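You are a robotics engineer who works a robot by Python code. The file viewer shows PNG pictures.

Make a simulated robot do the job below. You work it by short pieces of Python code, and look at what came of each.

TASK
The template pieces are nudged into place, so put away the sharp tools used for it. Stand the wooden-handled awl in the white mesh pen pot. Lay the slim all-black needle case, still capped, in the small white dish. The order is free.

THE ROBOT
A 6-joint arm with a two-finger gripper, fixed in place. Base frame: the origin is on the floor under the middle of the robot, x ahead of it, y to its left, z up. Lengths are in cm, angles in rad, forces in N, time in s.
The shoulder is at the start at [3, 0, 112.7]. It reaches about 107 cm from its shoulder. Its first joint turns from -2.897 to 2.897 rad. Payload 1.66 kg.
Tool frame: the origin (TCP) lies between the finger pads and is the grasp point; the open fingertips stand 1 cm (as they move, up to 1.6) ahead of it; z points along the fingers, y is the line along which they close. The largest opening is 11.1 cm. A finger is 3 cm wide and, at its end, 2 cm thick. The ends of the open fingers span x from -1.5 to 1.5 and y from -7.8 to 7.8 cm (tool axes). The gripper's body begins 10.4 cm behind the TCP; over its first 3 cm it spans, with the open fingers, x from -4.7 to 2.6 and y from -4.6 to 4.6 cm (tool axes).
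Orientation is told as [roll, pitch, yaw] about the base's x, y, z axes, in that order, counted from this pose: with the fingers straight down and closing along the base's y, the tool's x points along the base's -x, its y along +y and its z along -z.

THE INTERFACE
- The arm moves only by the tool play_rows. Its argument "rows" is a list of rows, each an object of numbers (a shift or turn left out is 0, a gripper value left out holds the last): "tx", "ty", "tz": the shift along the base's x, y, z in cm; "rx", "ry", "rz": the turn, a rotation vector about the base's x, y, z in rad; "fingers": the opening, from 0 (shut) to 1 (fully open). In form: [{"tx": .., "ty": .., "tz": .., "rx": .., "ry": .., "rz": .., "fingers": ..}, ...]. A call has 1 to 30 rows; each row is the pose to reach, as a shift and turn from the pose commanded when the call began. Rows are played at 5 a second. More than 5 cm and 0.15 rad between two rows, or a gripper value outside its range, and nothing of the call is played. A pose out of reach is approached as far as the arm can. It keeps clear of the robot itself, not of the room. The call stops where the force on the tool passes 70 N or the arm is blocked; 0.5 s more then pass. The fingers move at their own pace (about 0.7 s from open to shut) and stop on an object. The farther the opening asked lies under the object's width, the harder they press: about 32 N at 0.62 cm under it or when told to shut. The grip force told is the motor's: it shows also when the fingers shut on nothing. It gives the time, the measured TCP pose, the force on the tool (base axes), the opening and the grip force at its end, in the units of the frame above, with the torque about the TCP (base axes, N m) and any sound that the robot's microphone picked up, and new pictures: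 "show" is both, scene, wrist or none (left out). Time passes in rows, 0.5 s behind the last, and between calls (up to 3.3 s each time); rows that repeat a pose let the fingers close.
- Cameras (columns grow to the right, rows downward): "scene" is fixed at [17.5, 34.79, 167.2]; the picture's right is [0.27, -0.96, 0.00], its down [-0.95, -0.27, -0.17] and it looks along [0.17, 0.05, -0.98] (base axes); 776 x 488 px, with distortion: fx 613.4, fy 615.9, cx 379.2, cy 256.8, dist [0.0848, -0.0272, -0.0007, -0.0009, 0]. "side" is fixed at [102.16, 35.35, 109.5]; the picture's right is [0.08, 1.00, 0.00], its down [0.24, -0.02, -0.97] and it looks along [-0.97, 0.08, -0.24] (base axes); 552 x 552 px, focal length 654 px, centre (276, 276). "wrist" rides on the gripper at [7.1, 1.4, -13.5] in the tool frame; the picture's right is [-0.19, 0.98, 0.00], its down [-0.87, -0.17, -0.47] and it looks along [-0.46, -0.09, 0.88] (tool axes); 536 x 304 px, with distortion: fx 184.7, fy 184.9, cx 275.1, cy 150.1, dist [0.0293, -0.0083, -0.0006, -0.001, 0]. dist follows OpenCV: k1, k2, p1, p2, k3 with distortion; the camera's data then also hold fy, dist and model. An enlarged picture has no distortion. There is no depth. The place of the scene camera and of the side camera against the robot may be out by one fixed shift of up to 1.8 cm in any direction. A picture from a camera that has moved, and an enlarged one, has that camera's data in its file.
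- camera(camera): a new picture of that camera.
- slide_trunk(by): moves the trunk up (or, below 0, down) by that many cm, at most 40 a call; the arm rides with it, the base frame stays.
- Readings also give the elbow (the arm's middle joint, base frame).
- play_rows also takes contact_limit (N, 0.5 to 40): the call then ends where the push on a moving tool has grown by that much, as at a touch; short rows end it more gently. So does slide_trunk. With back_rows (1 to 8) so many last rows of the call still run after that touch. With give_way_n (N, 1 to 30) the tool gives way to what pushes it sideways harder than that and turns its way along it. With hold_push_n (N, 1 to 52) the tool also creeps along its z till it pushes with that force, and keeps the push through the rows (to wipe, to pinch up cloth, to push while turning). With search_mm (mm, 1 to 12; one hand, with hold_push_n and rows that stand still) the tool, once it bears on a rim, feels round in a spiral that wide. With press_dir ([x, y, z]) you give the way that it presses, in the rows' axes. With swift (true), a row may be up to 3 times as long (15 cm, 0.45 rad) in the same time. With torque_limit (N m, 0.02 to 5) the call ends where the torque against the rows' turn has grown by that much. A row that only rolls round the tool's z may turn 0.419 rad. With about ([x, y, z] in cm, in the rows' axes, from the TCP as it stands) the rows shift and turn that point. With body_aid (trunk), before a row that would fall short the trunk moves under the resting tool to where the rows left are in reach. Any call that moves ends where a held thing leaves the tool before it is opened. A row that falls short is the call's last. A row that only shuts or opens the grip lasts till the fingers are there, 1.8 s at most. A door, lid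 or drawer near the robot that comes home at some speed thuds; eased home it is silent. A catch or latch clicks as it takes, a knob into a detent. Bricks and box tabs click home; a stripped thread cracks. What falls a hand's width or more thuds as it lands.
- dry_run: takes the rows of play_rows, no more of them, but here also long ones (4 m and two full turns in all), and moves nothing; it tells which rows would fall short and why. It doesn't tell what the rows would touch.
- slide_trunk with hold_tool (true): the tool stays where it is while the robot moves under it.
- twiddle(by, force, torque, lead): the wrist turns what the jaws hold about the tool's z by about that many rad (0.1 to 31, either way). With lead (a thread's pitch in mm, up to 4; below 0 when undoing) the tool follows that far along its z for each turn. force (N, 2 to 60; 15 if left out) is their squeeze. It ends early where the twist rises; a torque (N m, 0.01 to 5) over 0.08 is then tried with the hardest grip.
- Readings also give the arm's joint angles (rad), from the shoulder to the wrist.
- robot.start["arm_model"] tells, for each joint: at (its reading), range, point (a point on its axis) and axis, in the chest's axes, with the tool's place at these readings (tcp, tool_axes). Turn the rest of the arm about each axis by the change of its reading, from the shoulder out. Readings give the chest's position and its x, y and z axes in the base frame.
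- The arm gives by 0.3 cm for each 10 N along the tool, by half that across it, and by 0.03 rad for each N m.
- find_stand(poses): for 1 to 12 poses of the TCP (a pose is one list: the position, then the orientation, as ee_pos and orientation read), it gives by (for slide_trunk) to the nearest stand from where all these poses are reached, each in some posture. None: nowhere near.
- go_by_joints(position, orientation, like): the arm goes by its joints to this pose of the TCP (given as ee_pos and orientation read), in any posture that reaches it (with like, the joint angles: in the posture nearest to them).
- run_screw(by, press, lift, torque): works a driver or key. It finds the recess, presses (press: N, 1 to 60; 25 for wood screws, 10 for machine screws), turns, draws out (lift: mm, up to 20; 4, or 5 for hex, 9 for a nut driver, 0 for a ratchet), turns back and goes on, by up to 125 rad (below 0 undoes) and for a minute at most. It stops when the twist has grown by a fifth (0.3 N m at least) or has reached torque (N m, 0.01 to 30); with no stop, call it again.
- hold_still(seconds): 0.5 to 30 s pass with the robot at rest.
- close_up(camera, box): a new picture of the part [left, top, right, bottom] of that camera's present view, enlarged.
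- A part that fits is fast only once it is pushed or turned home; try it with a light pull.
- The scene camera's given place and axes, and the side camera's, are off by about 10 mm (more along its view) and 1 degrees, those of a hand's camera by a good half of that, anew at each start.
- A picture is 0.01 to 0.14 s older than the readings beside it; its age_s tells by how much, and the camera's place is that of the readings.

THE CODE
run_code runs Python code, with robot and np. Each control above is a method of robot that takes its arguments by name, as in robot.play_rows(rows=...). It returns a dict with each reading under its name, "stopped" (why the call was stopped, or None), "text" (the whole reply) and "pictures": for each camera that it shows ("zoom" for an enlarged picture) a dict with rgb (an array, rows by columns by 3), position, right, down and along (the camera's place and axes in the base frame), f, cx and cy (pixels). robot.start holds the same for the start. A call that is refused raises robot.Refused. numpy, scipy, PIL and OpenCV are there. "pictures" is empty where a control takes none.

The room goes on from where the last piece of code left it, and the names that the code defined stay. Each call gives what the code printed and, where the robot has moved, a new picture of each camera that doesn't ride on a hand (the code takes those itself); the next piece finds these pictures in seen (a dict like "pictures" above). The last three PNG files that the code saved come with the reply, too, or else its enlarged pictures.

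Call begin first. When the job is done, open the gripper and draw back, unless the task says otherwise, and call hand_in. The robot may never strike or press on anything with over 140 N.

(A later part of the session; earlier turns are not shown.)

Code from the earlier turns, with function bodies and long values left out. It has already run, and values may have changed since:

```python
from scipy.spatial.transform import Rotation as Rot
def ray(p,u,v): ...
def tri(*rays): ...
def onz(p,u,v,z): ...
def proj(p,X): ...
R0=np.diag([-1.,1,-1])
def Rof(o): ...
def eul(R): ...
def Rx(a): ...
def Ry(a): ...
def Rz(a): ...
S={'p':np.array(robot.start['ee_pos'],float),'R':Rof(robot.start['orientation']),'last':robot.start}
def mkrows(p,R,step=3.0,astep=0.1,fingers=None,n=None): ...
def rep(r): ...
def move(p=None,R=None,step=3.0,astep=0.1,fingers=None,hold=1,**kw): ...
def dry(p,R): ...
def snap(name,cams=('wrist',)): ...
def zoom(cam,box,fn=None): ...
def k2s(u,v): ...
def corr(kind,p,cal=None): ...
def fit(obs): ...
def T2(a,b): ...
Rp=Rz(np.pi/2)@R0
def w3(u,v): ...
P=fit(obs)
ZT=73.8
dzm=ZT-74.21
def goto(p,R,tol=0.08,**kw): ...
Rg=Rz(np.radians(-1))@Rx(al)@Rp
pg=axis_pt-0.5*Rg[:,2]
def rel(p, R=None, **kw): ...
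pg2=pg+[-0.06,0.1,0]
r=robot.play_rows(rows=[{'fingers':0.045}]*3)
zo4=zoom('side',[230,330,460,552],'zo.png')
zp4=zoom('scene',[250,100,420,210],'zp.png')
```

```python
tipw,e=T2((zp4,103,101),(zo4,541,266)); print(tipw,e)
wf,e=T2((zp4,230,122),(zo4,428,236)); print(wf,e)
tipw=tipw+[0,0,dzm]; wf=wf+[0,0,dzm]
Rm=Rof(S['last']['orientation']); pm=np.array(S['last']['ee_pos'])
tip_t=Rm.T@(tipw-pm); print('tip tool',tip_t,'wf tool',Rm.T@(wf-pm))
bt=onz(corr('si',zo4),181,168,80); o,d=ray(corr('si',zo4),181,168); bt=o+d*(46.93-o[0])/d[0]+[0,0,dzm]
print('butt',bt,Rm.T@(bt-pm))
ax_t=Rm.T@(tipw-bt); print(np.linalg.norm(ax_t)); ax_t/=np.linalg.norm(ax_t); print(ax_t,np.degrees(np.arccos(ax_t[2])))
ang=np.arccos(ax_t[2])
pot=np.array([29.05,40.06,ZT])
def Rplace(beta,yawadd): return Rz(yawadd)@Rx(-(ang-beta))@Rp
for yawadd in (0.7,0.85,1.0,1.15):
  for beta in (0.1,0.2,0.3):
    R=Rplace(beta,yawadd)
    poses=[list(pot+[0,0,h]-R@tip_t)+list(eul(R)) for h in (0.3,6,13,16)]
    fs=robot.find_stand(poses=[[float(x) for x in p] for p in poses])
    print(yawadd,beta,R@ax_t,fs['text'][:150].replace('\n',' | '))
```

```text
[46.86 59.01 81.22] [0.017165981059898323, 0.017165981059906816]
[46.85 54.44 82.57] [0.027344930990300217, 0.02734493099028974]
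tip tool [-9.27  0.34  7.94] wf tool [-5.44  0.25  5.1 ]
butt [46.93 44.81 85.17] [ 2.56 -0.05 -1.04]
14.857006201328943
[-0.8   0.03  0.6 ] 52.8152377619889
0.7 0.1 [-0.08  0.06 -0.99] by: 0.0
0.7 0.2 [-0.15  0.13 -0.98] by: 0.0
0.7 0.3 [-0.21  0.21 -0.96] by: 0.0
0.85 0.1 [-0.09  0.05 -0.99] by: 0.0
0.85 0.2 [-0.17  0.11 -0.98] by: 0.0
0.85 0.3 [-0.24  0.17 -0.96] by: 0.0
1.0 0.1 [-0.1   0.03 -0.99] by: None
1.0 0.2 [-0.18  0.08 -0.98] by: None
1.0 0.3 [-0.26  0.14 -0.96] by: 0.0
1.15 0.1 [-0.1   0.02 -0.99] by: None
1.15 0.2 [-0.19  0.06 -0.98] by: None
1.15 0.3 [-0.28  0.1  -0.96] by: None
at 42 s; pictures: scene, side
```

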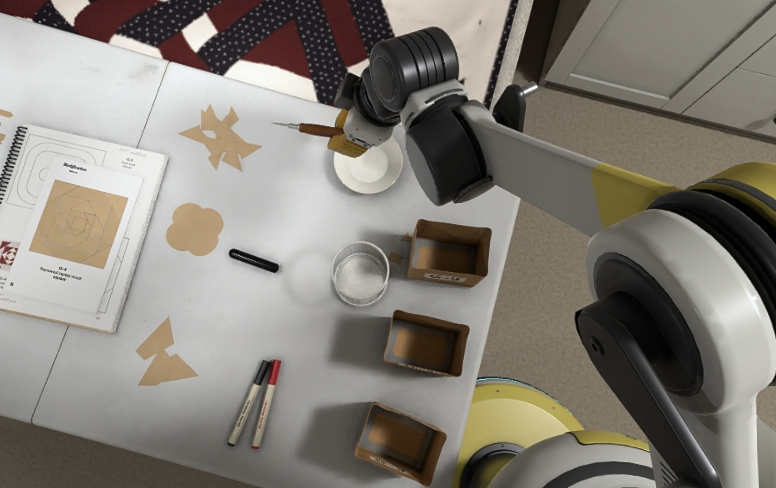

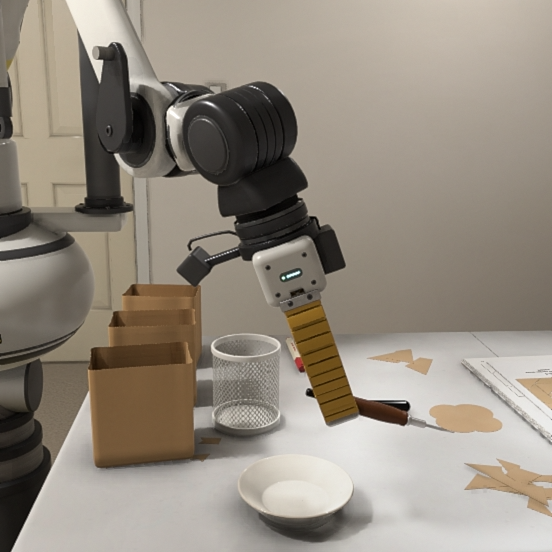

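```python
Rpl=Rplace(0.29,0.75)
u=Rpl@ax_t; u[2]=0; u/=np.linalg.norm(u); print('u',u,'toolz',Rpl[:,2])
tipgoal=pot+0.4*u
def tcp_for(h): return tipgoal+[0,0,h]-Rpl@tip_t
def dry_path(wps):
    rows=[];p0,Rr=S['p'],S['R']
    for p,R in wps:
        rv=Rot.from_matrix(R@Rr.T).as_rotvec()
        for t in np.linspace(0,1,6)[1:]:
            pp=p0+(np.array(p)-p0)*t; RR=Rot.from_rotvec(rv*t).as_matrix()@Rr
            rows.append(dict(zip(['tx','ty','tz','rx','ry','rz'],[float(x) for x in list(pp-S['p'])+list(Rot.from_matrix(RR@S['R'].T).as_rotvec())])))
        p0,Rr=np.array(p,float),R
    return robot.dry_run(rows=rows)['text']
wps=[([44,47,99],Rg),([40,46,100],Rz(0.75)@Rp),([36,43,100],Rpl),(tcp_for(13),Rpl),(tcp_for(0),Rpl),(tcp_for(0)-8*Rpl[:,2],Rpl)]
t=dry_path(wps); print(t, tcp_for(13),tcp_for(0))
if t.startswith('every'):
    for p,R in wps[:4]:
        r=move(p,R,step=2.0,astep=0.07,hold=0)
        if r['stopped']: break
    move(hold=2); print(S['last']['joint angles'])
    zn5=zoom('wrist',[190,60,370,210],'zn.png')
    zo5=zoom('side',[150,190,350,450],'zo.png')
    zp5=zoom('scene',[290,210,440,320],'zp.png')
```

```text
u [-0.75  0.67  0.  ] toolz [ 0.4  -0.43 -0.81]
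every row is in reach [30.9  38.52 98.68] [30.9  38.52 85.68]
t 44.3 pos [43.92, 47.2, 99.03] ori [0.0, -0.351, 1.548] F [0.3, -0.5, -0.3] M [0.03, -0.01, 0.01] gap 1.16 gf 26.0 stop None
t 47.2 pos [40.01, 46.01, 99.97] ori [0.003, 0.0, 2.317] F [0.7, -1.0, -0.2] M [0.01, 0.03, -0.01] gap 1.16 gf 25.6 stop None
t 49.6 pos [35.97, 43.15, 100.19] ori [-0.002, 0.638, 2.323] F [-0.3, 0.2, 0.5] M [0.01, 0.0, -0.04] gap 1.16 gf 25.6 stop None
t 50.9 pos [30.66, 38.64, 98.68] ori [-0.002, 0.638, 2.323] F [1.1, 0.4, -0.3] M [0.01, 0.03, -0.02] gap 1.16 gf 25.0 stop None
t 51.6 pos [30.67, 38.61, 98.7] ori [-0.002, 0.638, 2.323] F [0.2, 0.1, -0.5] M [0.0, -0.06, 0.01] gap 1.16 gf 25.7 stop None
[-1.23, 0.55, 0.0, 2.417, -0.581, 1.847, -1.176]
at 52 s; pictures: scene, side, zn.png, zo.png, zp.png
```

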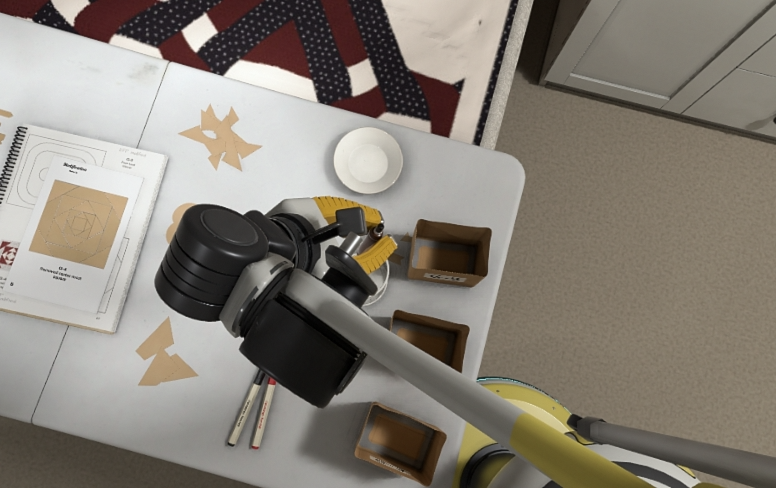

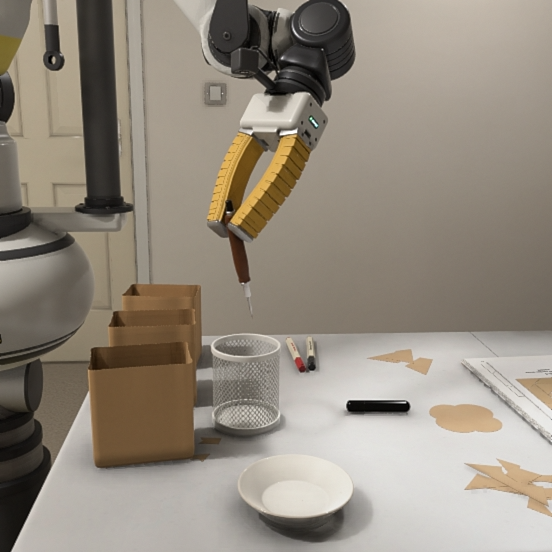

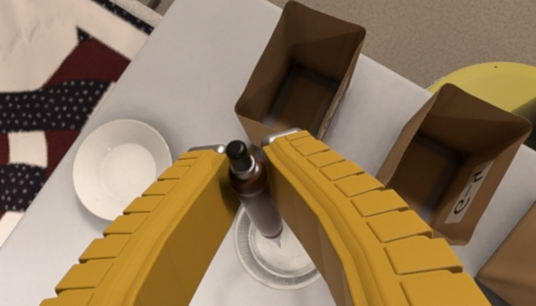

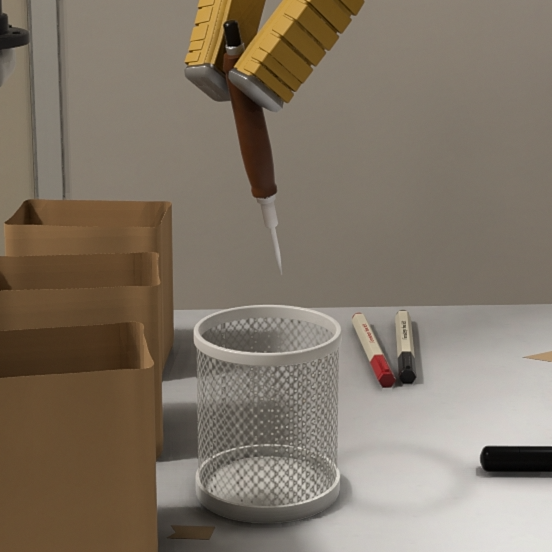

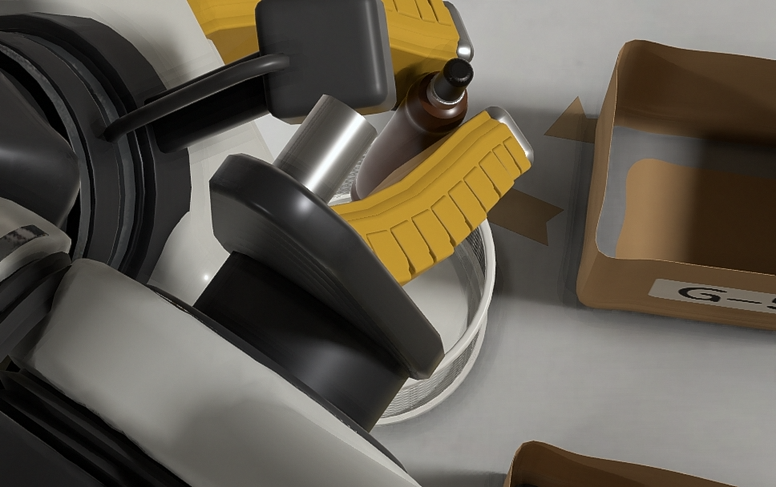

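```python
print('tip meas',tri(ray(corr('si',zo5),282,278),ray(corr('w',zn5),280,248)))
pm=np.array(S['last']['ee_pos']);Rm=Rof(S['last']['orientation']); print('tip pred',pm+Rm@tip_t-[0,0,dzm], 'goal',tipgoal)
print('butt',T2((zp5,458,71),(zo5,230,22)))
r=rel(tcp_for(6),Rpl,step=1.0,hold=1,contact_limit=3)
if not r['stopped']: r=rel(tcp_for(2.0),Rpl,step=0.5,hold=2,contact_limit=3)
zn6=zoom('wrist',[190,60,370,230],'zn.png')
zo6=zoom('side',[180,270,340,450],'zo.png')
zp6=zoom('scene',[290,210,440,320],'zp.png')
```

```text
tip meas (array([28.55, 40.75, 86.48]), [0.06058926497263255, 0.060589264972633575])
tip pred [28.58 40.37 87.21] goal [28.75 40.33 73.8 ]
butt (array([ 31.7 ,  38.03, 100.91]), [0.07125948763725538, 0.07125948763725713])
t 55.0 pos [31.23, 38.34, 91.56] ori [-0.002, 0.638, 2.323] F [0.7, -0.4, 0.4] M [0.01, 0.0, 0.01] gap 1.16 gf 25.9 stop None
t 57.1 pos [30.66, 38.79, 87.85] ori [-0.002, 0.638, 2.323] F [-0.3, -0.3, 0.0] M [-0.02, 0.03, -0.03] gap 1.16 gf 25.8 stop None
at 57 s; pictures: scene, side, zn.png, zo.png, zp.png
```

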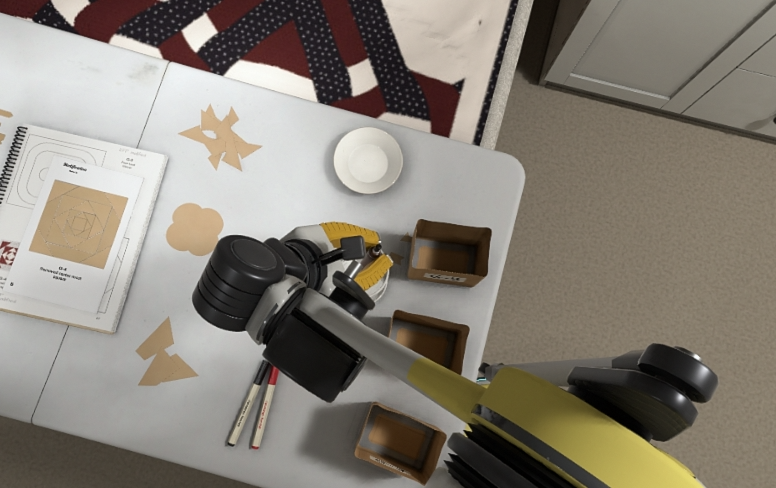

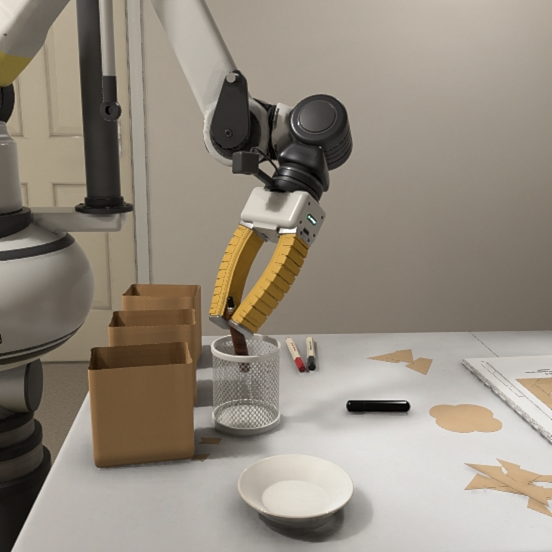

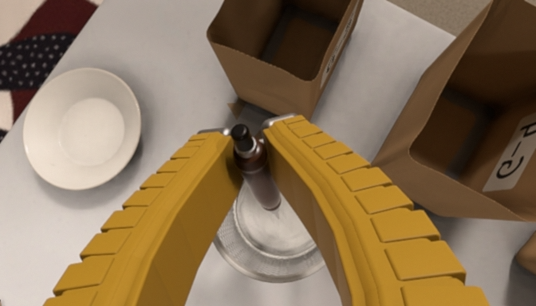

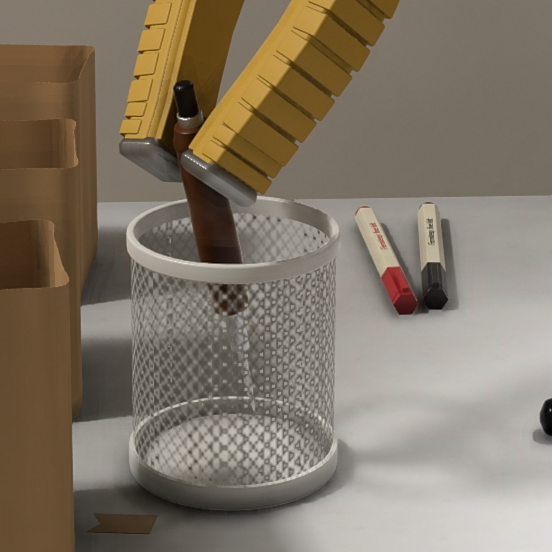

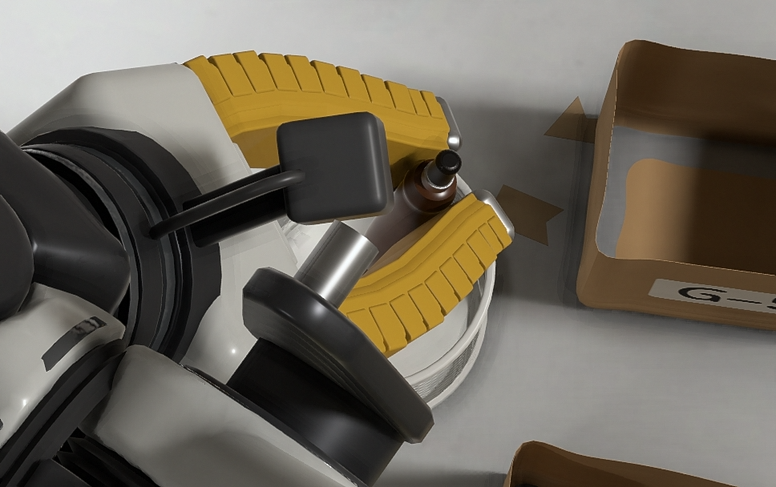

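```python
move(S['p']+[0.3,-0.35,-0.4],Rpl,step=0.2,hold=1,contact_limit=2.5)
p_before=S['p'].copy()
r=move(S['p']+[0,0,-1.9],Rpl,step=0.08,hold=2,contact_limit=2.0)
zn7=zoom('wrist',[190,60,370,230],'zn.png')
zo7=zoom('side',[180,270,340,450],'zo.png')
zp7=zoom('scene',[290,210,440,320],'zp.png')
```

```text
t 58.3 pos [31.07, 38.31, 87.45] ori [-0.002, 0.638, 2.323] F [0.2, 0.0, -0.9] M [0.01, 0.0, 0.0] gap 1.16 gf 25.6 stop None
t 62.3 pos [31.05, 38.43, 86.25] ori [-0.001, 0.635, 2.323] F [0.3, -1.0, 0.4] M [0.01, 0.04, 0.01] gap 1.16 gf 26.3 stop stopped in row 17: the force on the tool changed by as much as was asked; the commanded pose now lies on the row's line, as far along as the tool got
at 62 s; pictures: scene, side, zn.png, zo.png, zp.png
```

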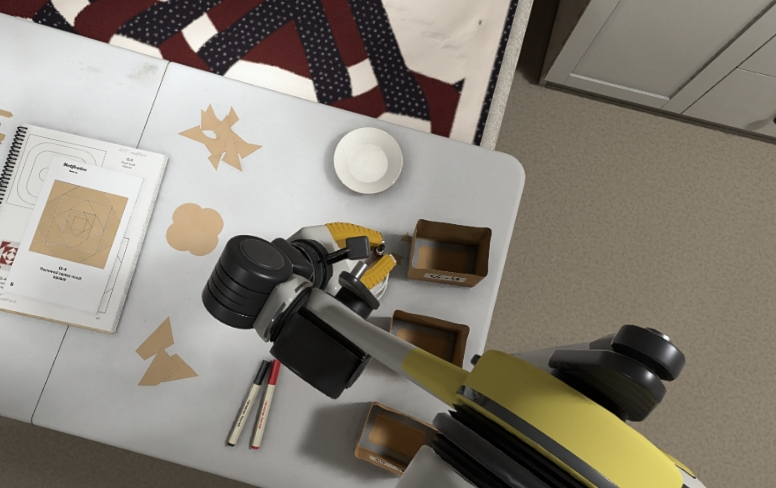

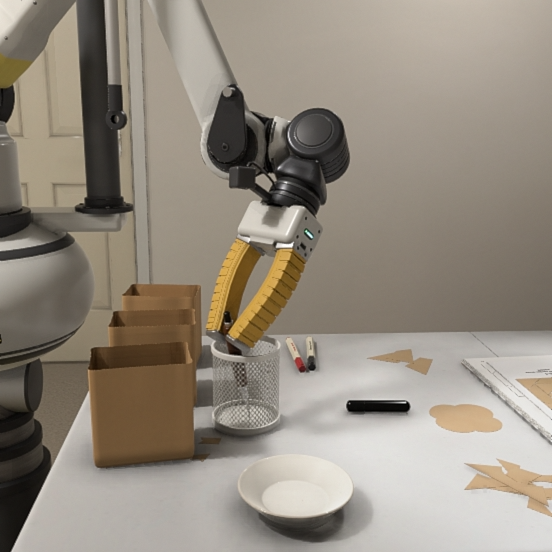

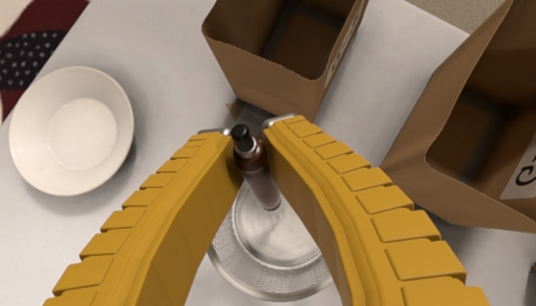

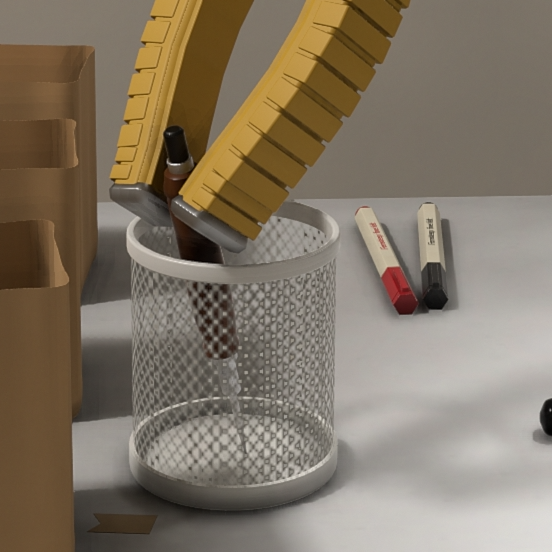

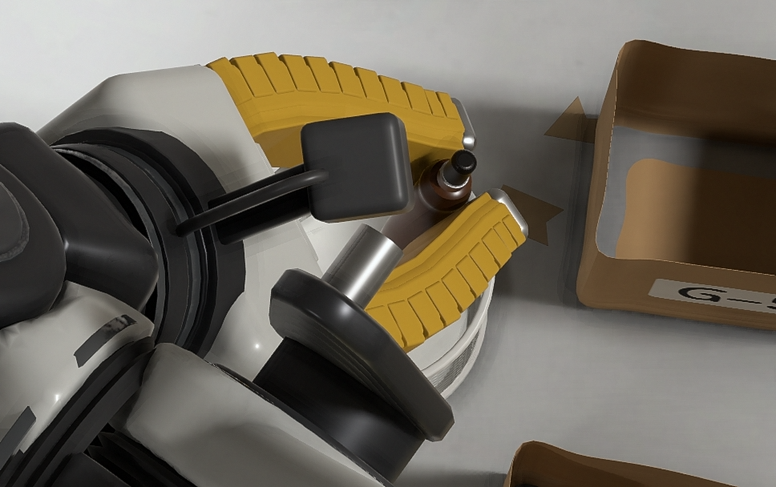

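```python
S['R']=Rpl
r=robot.play_rows(rows=[{'fingers':f} for f in (0.10,0.10,0.14,0.14,0.18,0.18,0.22,0.22,0.27,0.27,0.31,0.31,0.31)]);S['last']=r;rep(r)
zn8=zoom('wrist',[190,60,370,230],'zn.png')
zo8=zoom('side',[180,270,340,450],'zo.png')
zp8=zoom('scene',[290,210,440,320],'zp.png')
```

```text
t 65.2 pos [31.05, 38.43, 86.26] ori [-0.001, 0.635, 2.323] F [-0.6, -1.0, 0.4] M [0.0, 0.04, 0.0] gap 3.43 gf 2.1 stop None
at 65 s; pictures: scene, side, zn.png, zo.png, zp.png
```

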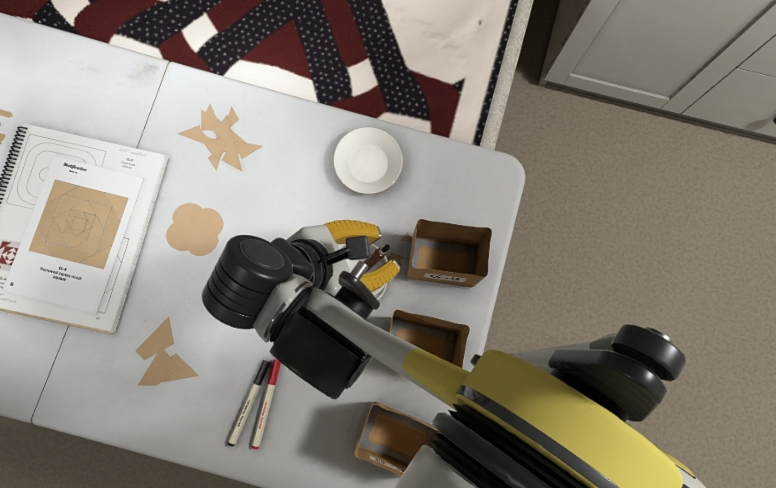

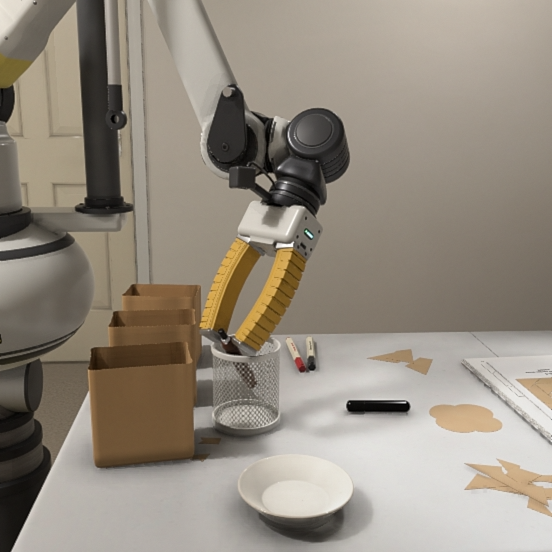

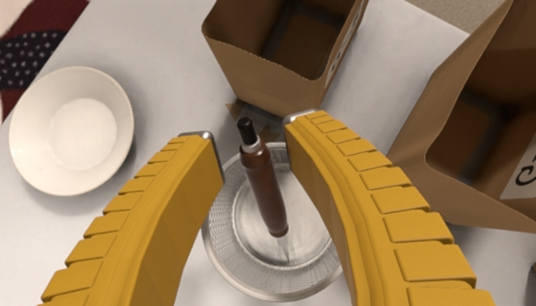

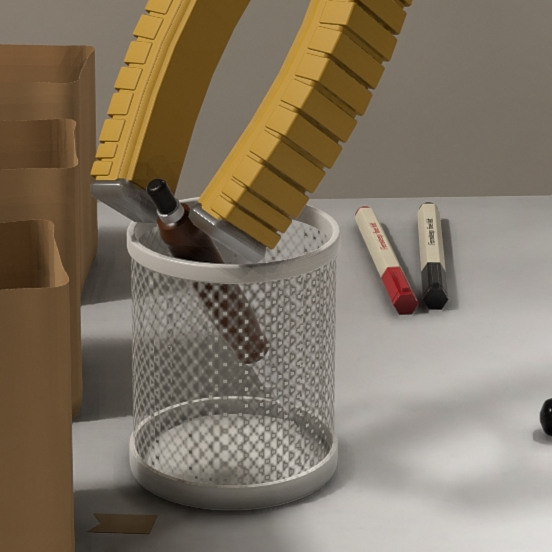

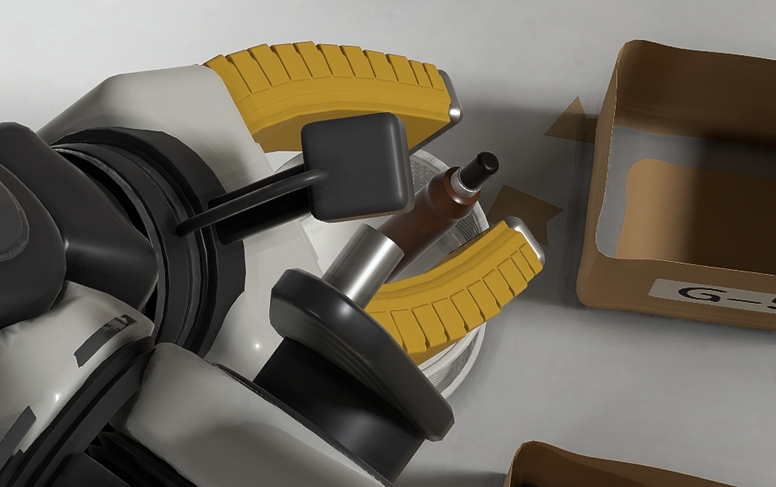

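```python
r=move(S['p']-3*Rpl[:,2]+[0,0,2],Rpl,step=0.7,hold=0,contact_limit=4)
r=move(S['p']-3*Rpl[:,2]+[0,0,4],Rpl,step=1.5,hold=1)
cL,cR=P['caseL'],P['caseR']; cc=(cL+cR)/2; caz=np.arctan2(*(cL-cR)[[1,0]]); print(cc,np.degrees(caz),np.linalg.norm(cL-cR))
Rc=Rz(caz)@R0
wps=[([29,50,96],Rz(2.0)@R0),([cc[0],cc[1],92],Rc),([cc[0],cc[1],82],Rc),([cc[0],cc[1],75.4],Rc)]
t=dry_path(wps);print(t)
if t.startswith('every'):
    for p,R in wps[:3]:
        r=move(p,R,step=2.0,astep=0.08,hold=0)
    move(hold=2)
zn9=zoom('wrist',[190,40,370,210],'zn.png')
zo9=zoom('side',[180,270,440,450],'zo.png')
zp9=zoom('scene',[210,200,440,320],'zp.png')
print(proj(corr('w',zn9),[cL,cR]))
```

```text
t 67.5 pos [29.75, 39.6, 90.72] ori [-0.001, 0.635, 2.323] F [0.4, -0.4, -0.4] M [0.02, -0.01, 0.01] gap 3.43 gf 1.7 stop None
t 69.0 pos [28.73, 40.93, 97.14] ori [-0.001, 0.635, 2.323] F [0.4, 0.3, 0.5] M [-0.01, -0.01, 0.02] gap 3.43 gf 1.8 stop None
[27.22 56.56 74.87] 86.63061986134198 8.041434904859653
every row is in reach
t 71.3 pos [28.98, 49.97, 95.95] ori [0.004, 0.003, 1.999] F [0.1, 1.1, -0.1] M [0.01, 0.02, 0.0] gap 3.43 gf 1.9 stop None
t 73.1 pos [27.13, 56.39, 92.02] ori [-0.001, 0.007, 1.511] F [1.1, -0.4, -0.1] M [-0.02, -0.01, 0.05] gap 3.43 gf 1.7 stop None
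t 74.5 pos [27.08, 56.17, 81.94] ori [-0.001, 0.005, 1.513] F [-0.4, 0.4, -0.1] M [0.01, 0.03, 0.0] gap 3.43 gf 2.2 stop None
t 75.2 pos [27.09, 56.2, 81.93] ori [-0.001, 0.005, 1.513] F [1.4, -0.7, -0.2] M [0.02, 0.0, -0.02] gap 3.43 gf 1.7 stop None
[[263.37 203.62]
 [239.79  87.56]]
at 75 s; pictures: scene, side, zn.png, zo.png, zp.png
```

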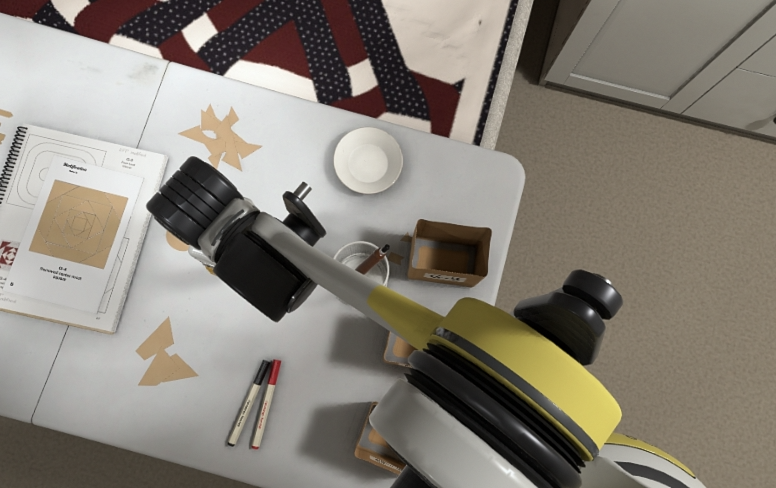

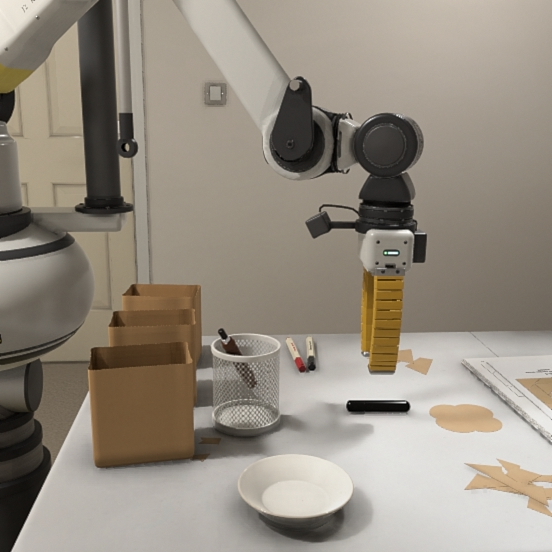

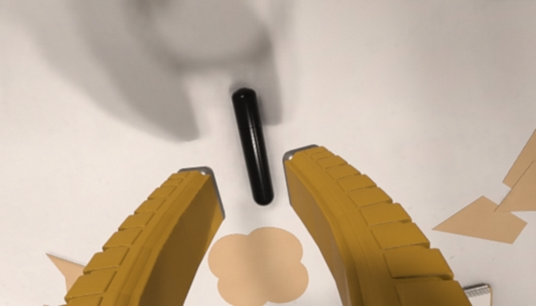

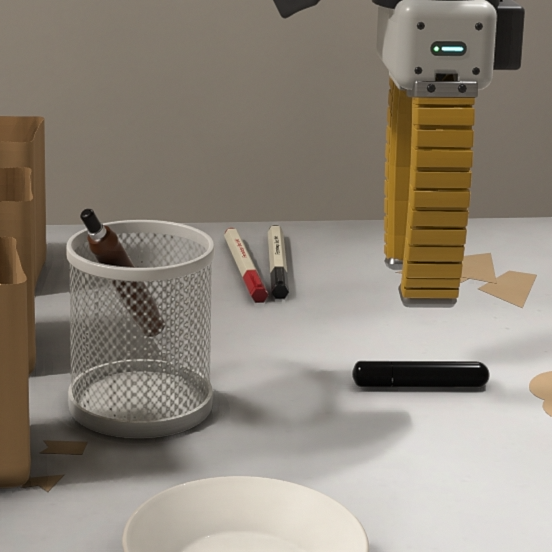

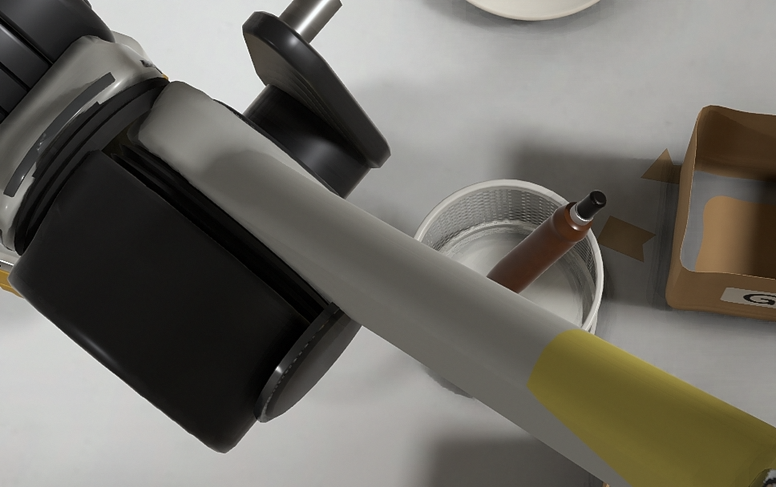

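```python
q=corr('w',zn9); a=onz(q,264,204,74.87); b=onz(q,244,88,74.87); print(a,b)
gc=(cc+(a+b)/2)/2; gc[1]+=0.15; print(gc)
r=move([gc[0],gc[1],77.5],Rc,step=1.0,hold=1,contact_limit=4)
r=move([gc[0],gc[1],75.6],Rc,step=0.2,hold=2,contact_limit=3)
zn10=zoom('wrist',[200,60,350,210],'zn.png')
zo10=zoom('side',[330,350,440,440],'zo.png')
```

```text
[27.42 60.61 74.87] [26.75 52.63 74.87]
[27.15 56.74 74.87]
t 77.4 pos [27.12, 56.49, 77.43] ori [-0.001, 0.005, 1.513] F [0.9, 0.3, 0.0] M [0.03, -0.01, -0.04] gap 3.43 gf 1.6 stop None
t 80.0 pos [27.2, 56.75, 75.67] ori [-0.001, 0.005, 1.513] F [0.0, 0.4, -0.9] M [0.01, -0.04, 0.0] gap 3.43 gf 2.2 stop None
at 80 s; pictures: scene, side, zn.png, zo.png
```

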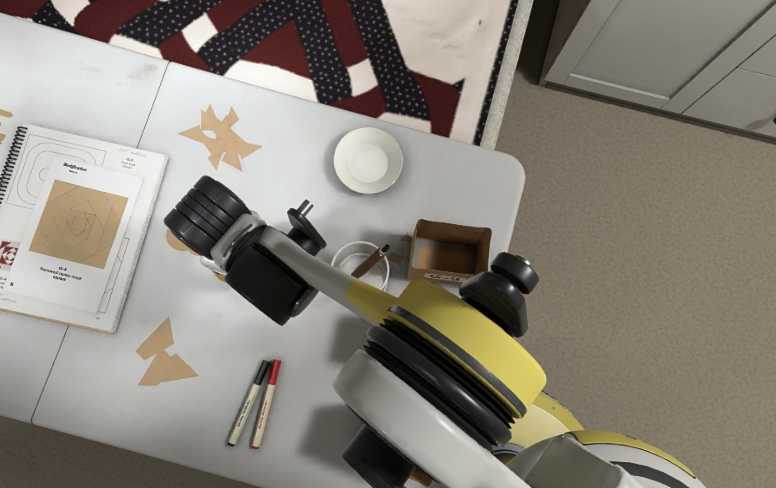

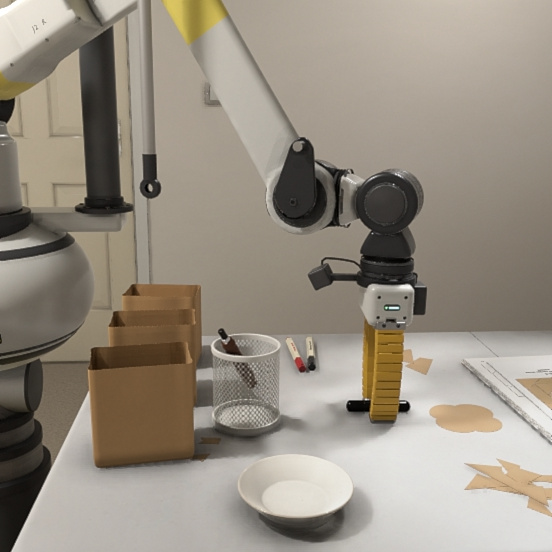

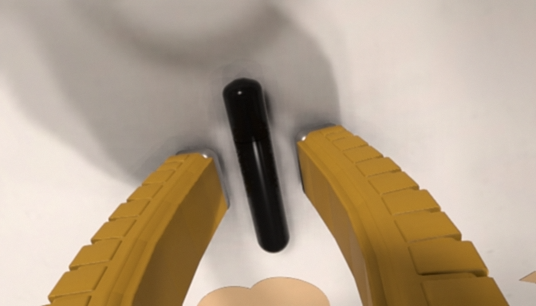

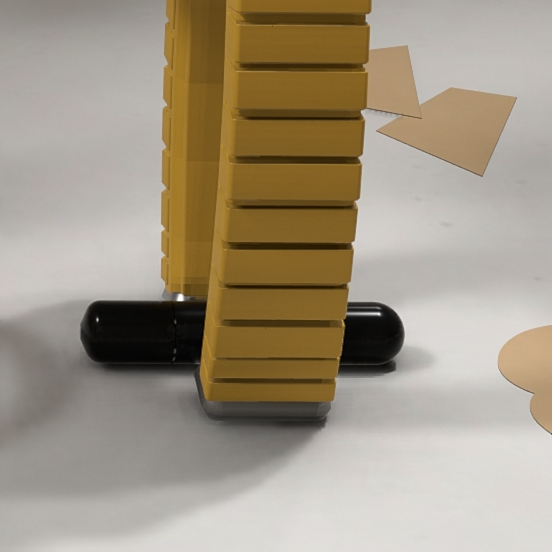

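```python
r=robot.play_rows(rows=[{'fingers':0.195}]*3);S['last']=r;rep(r)
r=move(S['p']+[0,0,-0.22],Rc,step=0.06,hold=2,contact_limit=3)
S['R']=Rc
r=robot.play_rows(rows=[{'fingers':f} for f in (0.15,0.15,0.11,0.11,0.06,0.06,0.06)]);S['last']=r;rep(r)
zn11=zoom('wrist',[200,60,350,210],'zn.png')
zo11=zoom('side',[330,350,440,440],'zo.png')
```

```text
t 81.2 pos [27.2, 56.74, 75.68] ori [-0.001, 0.005, 1.513] F [0.8, -0.5, 0.9] M [0.0, 0.02, 0.0] gap 2.24 gf 2.3 stop None
t 82.6 pos [27.23, 56.72, 75.44] ori [-0.001, 0.004, 1.513] F [0.7, -0.3, 3.5] M [0.04, 0.01, -0.05] gap 2.24 gf 2.5 stop None
t 85.4 pos [27.24, 56.72, 75.46] ori [-0.004, 0.001, 1.512] F [2.1, -1.3, 5.1] M [0.0, -0.08, -0.01] gap 1.29 gf 23.7 stop None
at 85 s; pictures: scene, side, zn.png, zo.png
```

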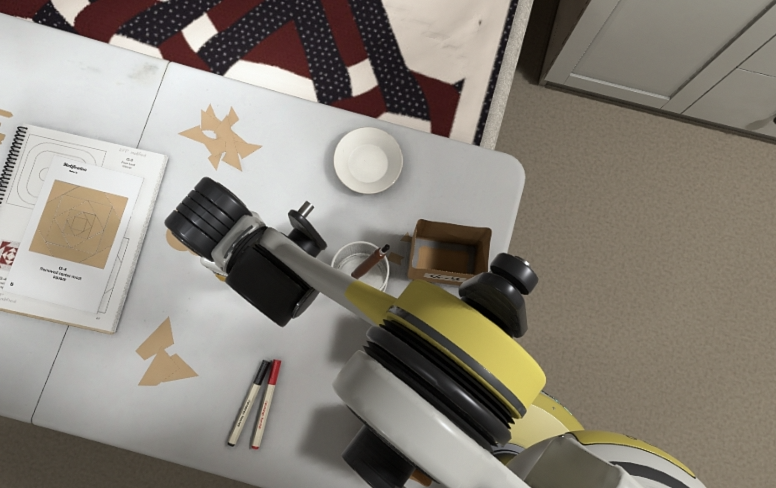

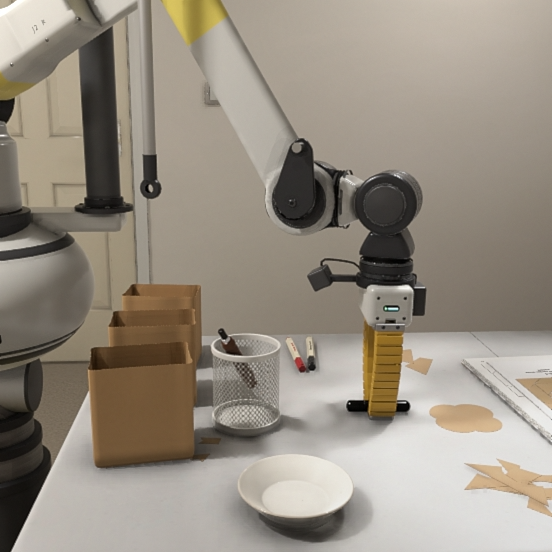

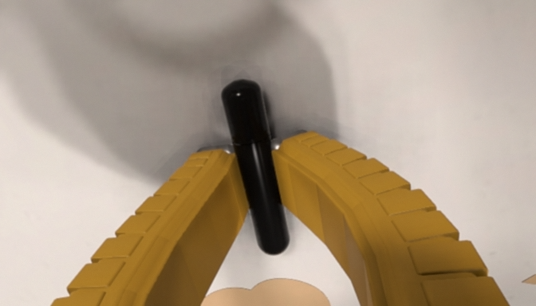

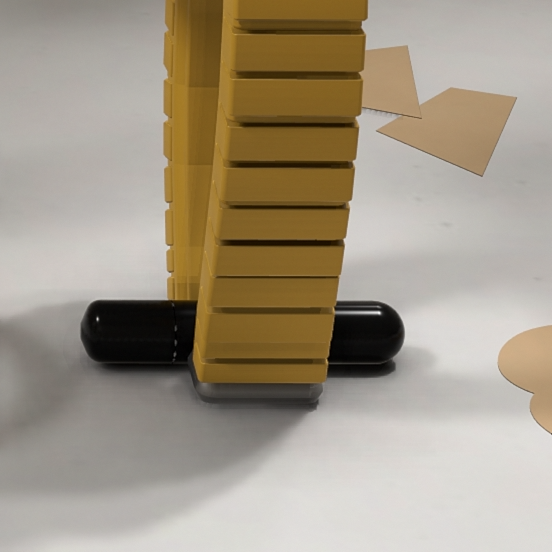

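```python
r=move(S['p']+[0,0,1.5],Rc,step=0.4,hold=1)
r=move(S['p']+[0,0,3],Rc,step=1.0,hold=2)
zn12=zoom('wrist',[200,60,350,210],'zn.png')
zo12=zoom('side',[330,320,440,430],'zo.png')
```

```text
t 86.6 pos [27.26, 56.69, 76.85] ori [-0.005, 0.001, 1.513] F [0.3, 0.0, 0.0] M [-0.01, -0.01, -0.01] gap 1.21 gf 21.1 stop None
t 87.7 pos [27.17, 56.72, 79.68] ori [-0.005, 0.001, 1.513] F [-0.5, -0.4, -0.7] M [0.02, -0.02, 0.02] gap 1.21 gf 22.2 stop None
at 88 s; pictures: scene, side, zn.png, zo.png
```

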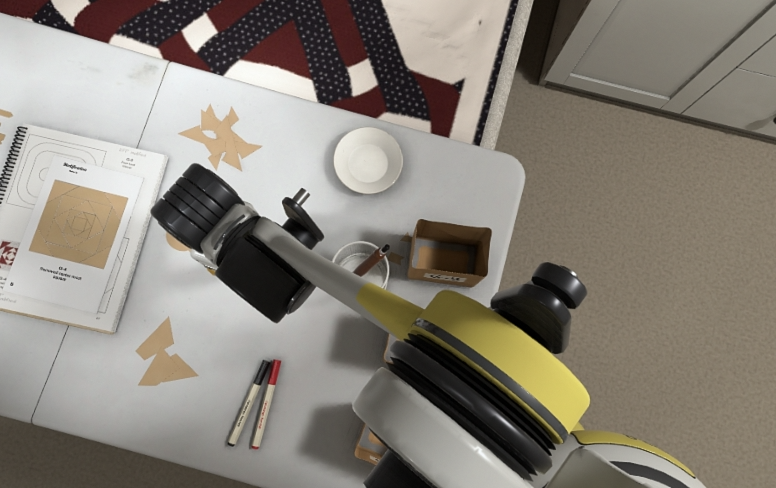

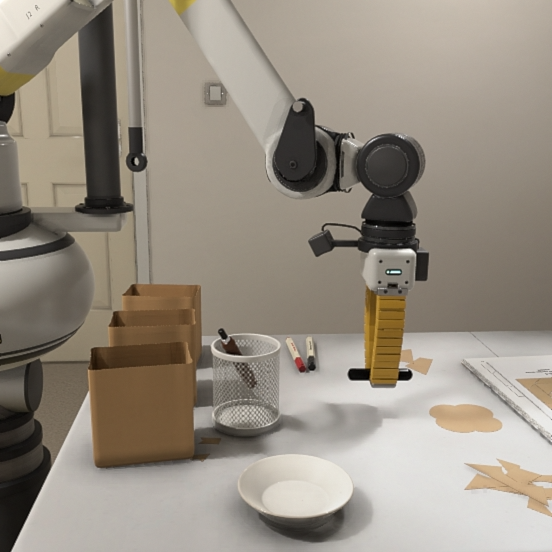

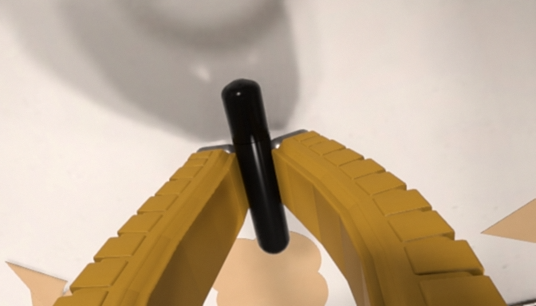

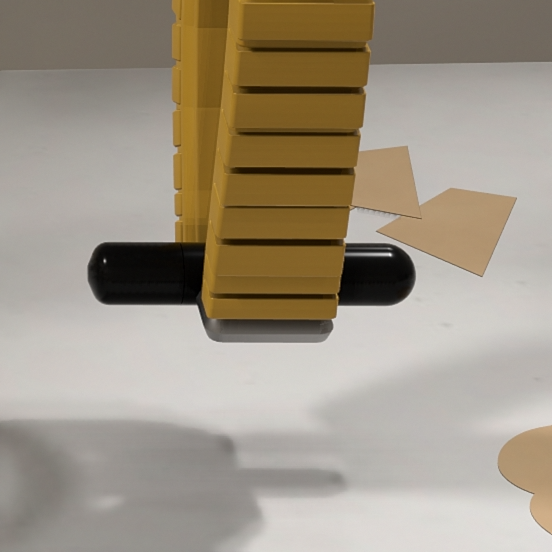

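```python
dish=P['dish']; dgoal=np.array([dish[0],dish[1]+0.15])
wps=[([32,56,86],Rc),([45,53,86],Rc),([dgoal[0],dgoal[1],85],Rc),([dgoal[0],dgoal[1],79.5],Rc),([dgoal[0],dgoal[1],75.8],Rc)]
t=dry_path(wps);print(t)
if t.startswith('every'):
    for p,R in wps[:3]:
        r=move(p,R,step=2.0,hold=0)
        if r['stopped']: break
    r=move(wps[3][0],Rc,step=1.0,hold=2,contact_limit=4)
zn13=zoom('wrist',[180,40,370,220],'zn.png')
zo13=zoom('side',[220,400,380,540],'zo.png')
zp13=zoom('scene',[300,110,440,210],'zp.png')
```

```text
every row is in reach
t 89.0 pos [31.9, 55.88, 85.95] ori [-0.005, 0.001, 1.513] F [-0.4, -0.8, 0.1] M [0.02, 0.02, 0.0] gap 1.21 gf 21.0 stop None
t 90.9 pos [45.21, 52.91, 85.98] ori [-0.005, 0.001, 1.513] F [-0.3, 0.0, 0.1] M [-0.03, 0.01, 0.01] gap 1.21 gf 20.9 stop None
t 92.3 pos [47.15, 44.29, 84.82] ori [-0.005, 0.001, 1.513] F [0.4, 0.6, -0.5] M [-0.02, 0.0, -0.01] gap 1.21 gf 21.6 stop None
t 95.0 pos [46.89, 44.08, 79.57] ori [-0.005, 0.001, 1.513] F [0.0, 0.2, 0.1] M [-0.02, 0.0, -0.04] gap 1.21 gf 21.6 stop None
at 95 s; pictures: scene, side, zn.png, zo.png, zp.png
```

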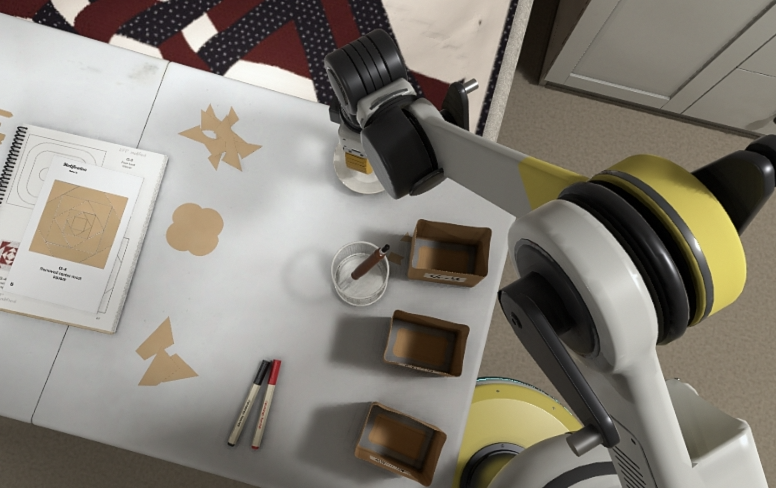

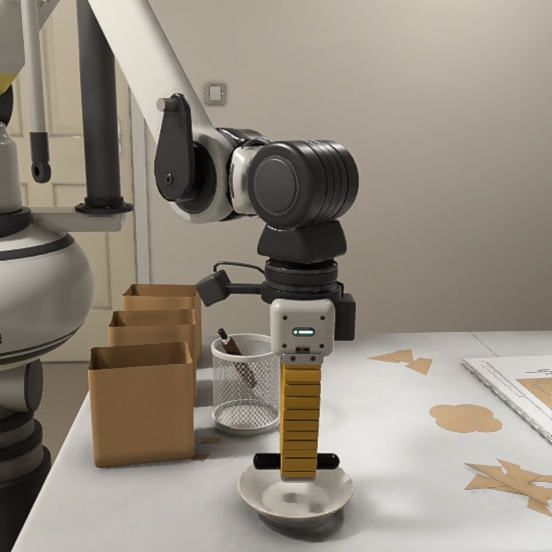

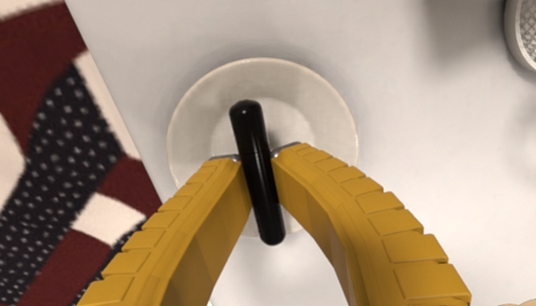

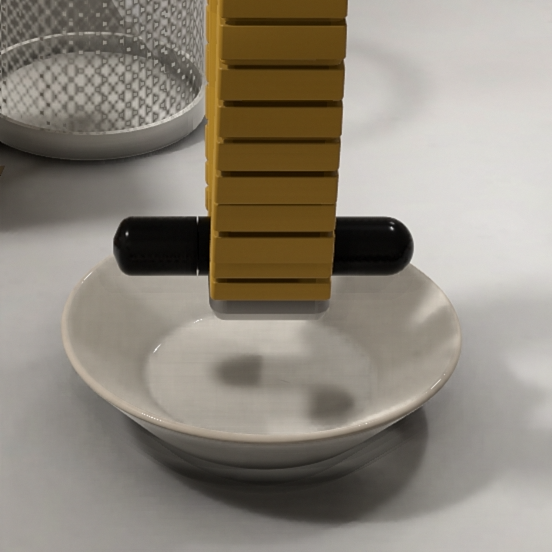

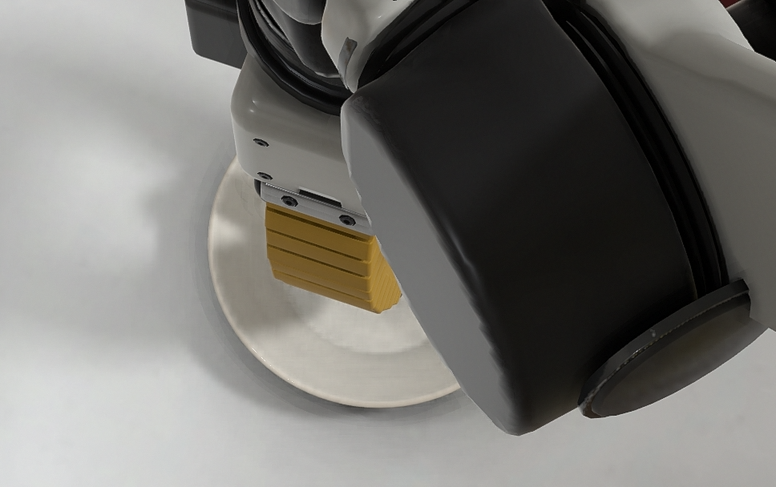

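```python
r=move([dgoal[0]+0.05,dgoal[1],77.4],Rc,step=0.5,hold=1,contact_limit=3)
if not r['stopped']:
    r=move([dgoal[0]+0.05,dgoal[1],75.6],Rc,step=0.07,hold=2,contact_limit=2.2)
zn14=zoom('wrist',[180,40,370,220],'zn.png')
zo14=zoom('side',[220,400,380,540],'zo.png')
```

```text
t 96.4 pos [47.12, 44.09, 77.6] ori [-0.005, 0.001, 1.513] F [0.5, 0.9, -0.2] M [0.03, 0.0, -0.01] gap 1.21 gf 20.9 stop None
t 99.1 pos [46.92, 44.21, 76.74] ori [-0.005, 0.001, 1.513] F [-0.1, 0.4, 0.8] M [-0.01, -0.02, 0.0] gap 1.22 gf 21.8 stop stopped in row 11: the force on the tool changed by as much as was asked; the commanded pose now lies on the row's line, as far along as the tool got
at 99 s; pictures: scene, side, zn.png, zo.png
```

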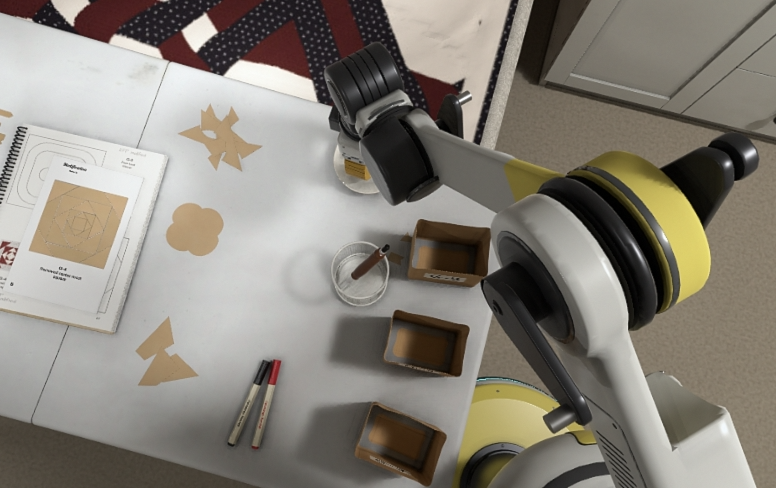

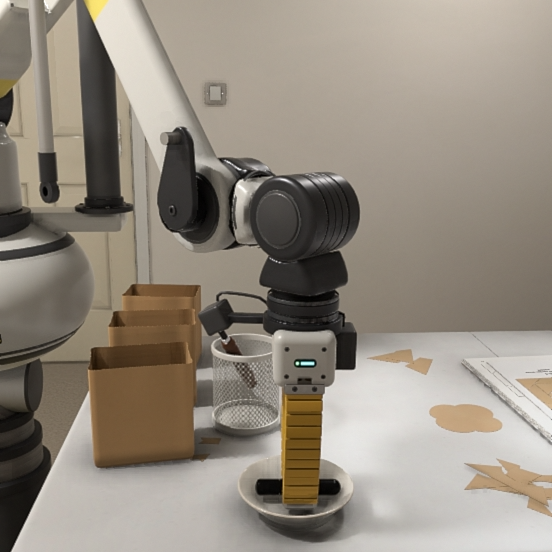

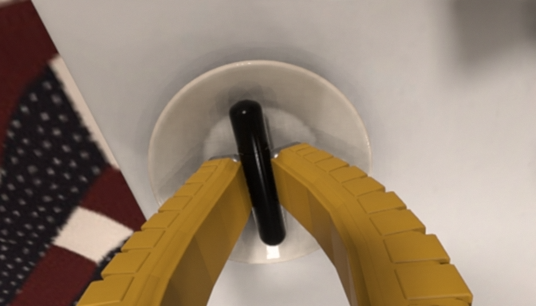

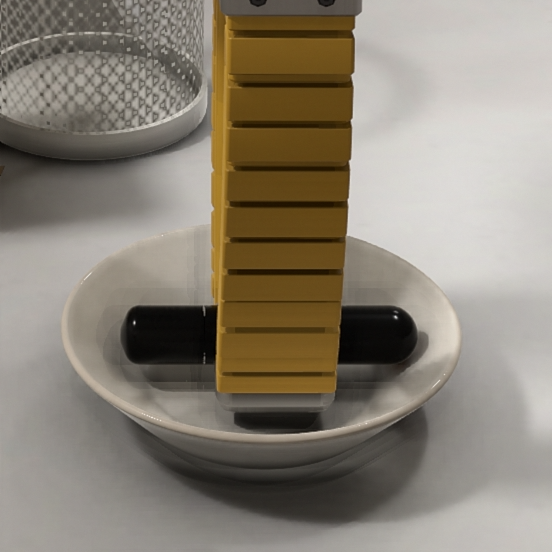

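```python
S['R']=Rc
r=move(S['p']+[0,0,-0.4],Rc,step=0.05,hold=2,contact_limit=3.0)
zo15=zoom('side',[220,400,380,540],'zo.png')
```

```text
t 101.0 pos [47.08, 44.14, 76.88] ori [-0.006, 0.001, 1.513] F [0.0, 0.8, 2.4] M [0.01, -0.01, 0.0] gap 1.16 gf 33.0 stop stopped in row 7: the force on the tool changed by as much as was asked; the commanded pose now lies on the row's line, as far along as the tool got
at 101 s; pictures: scene, side, zo.png
```

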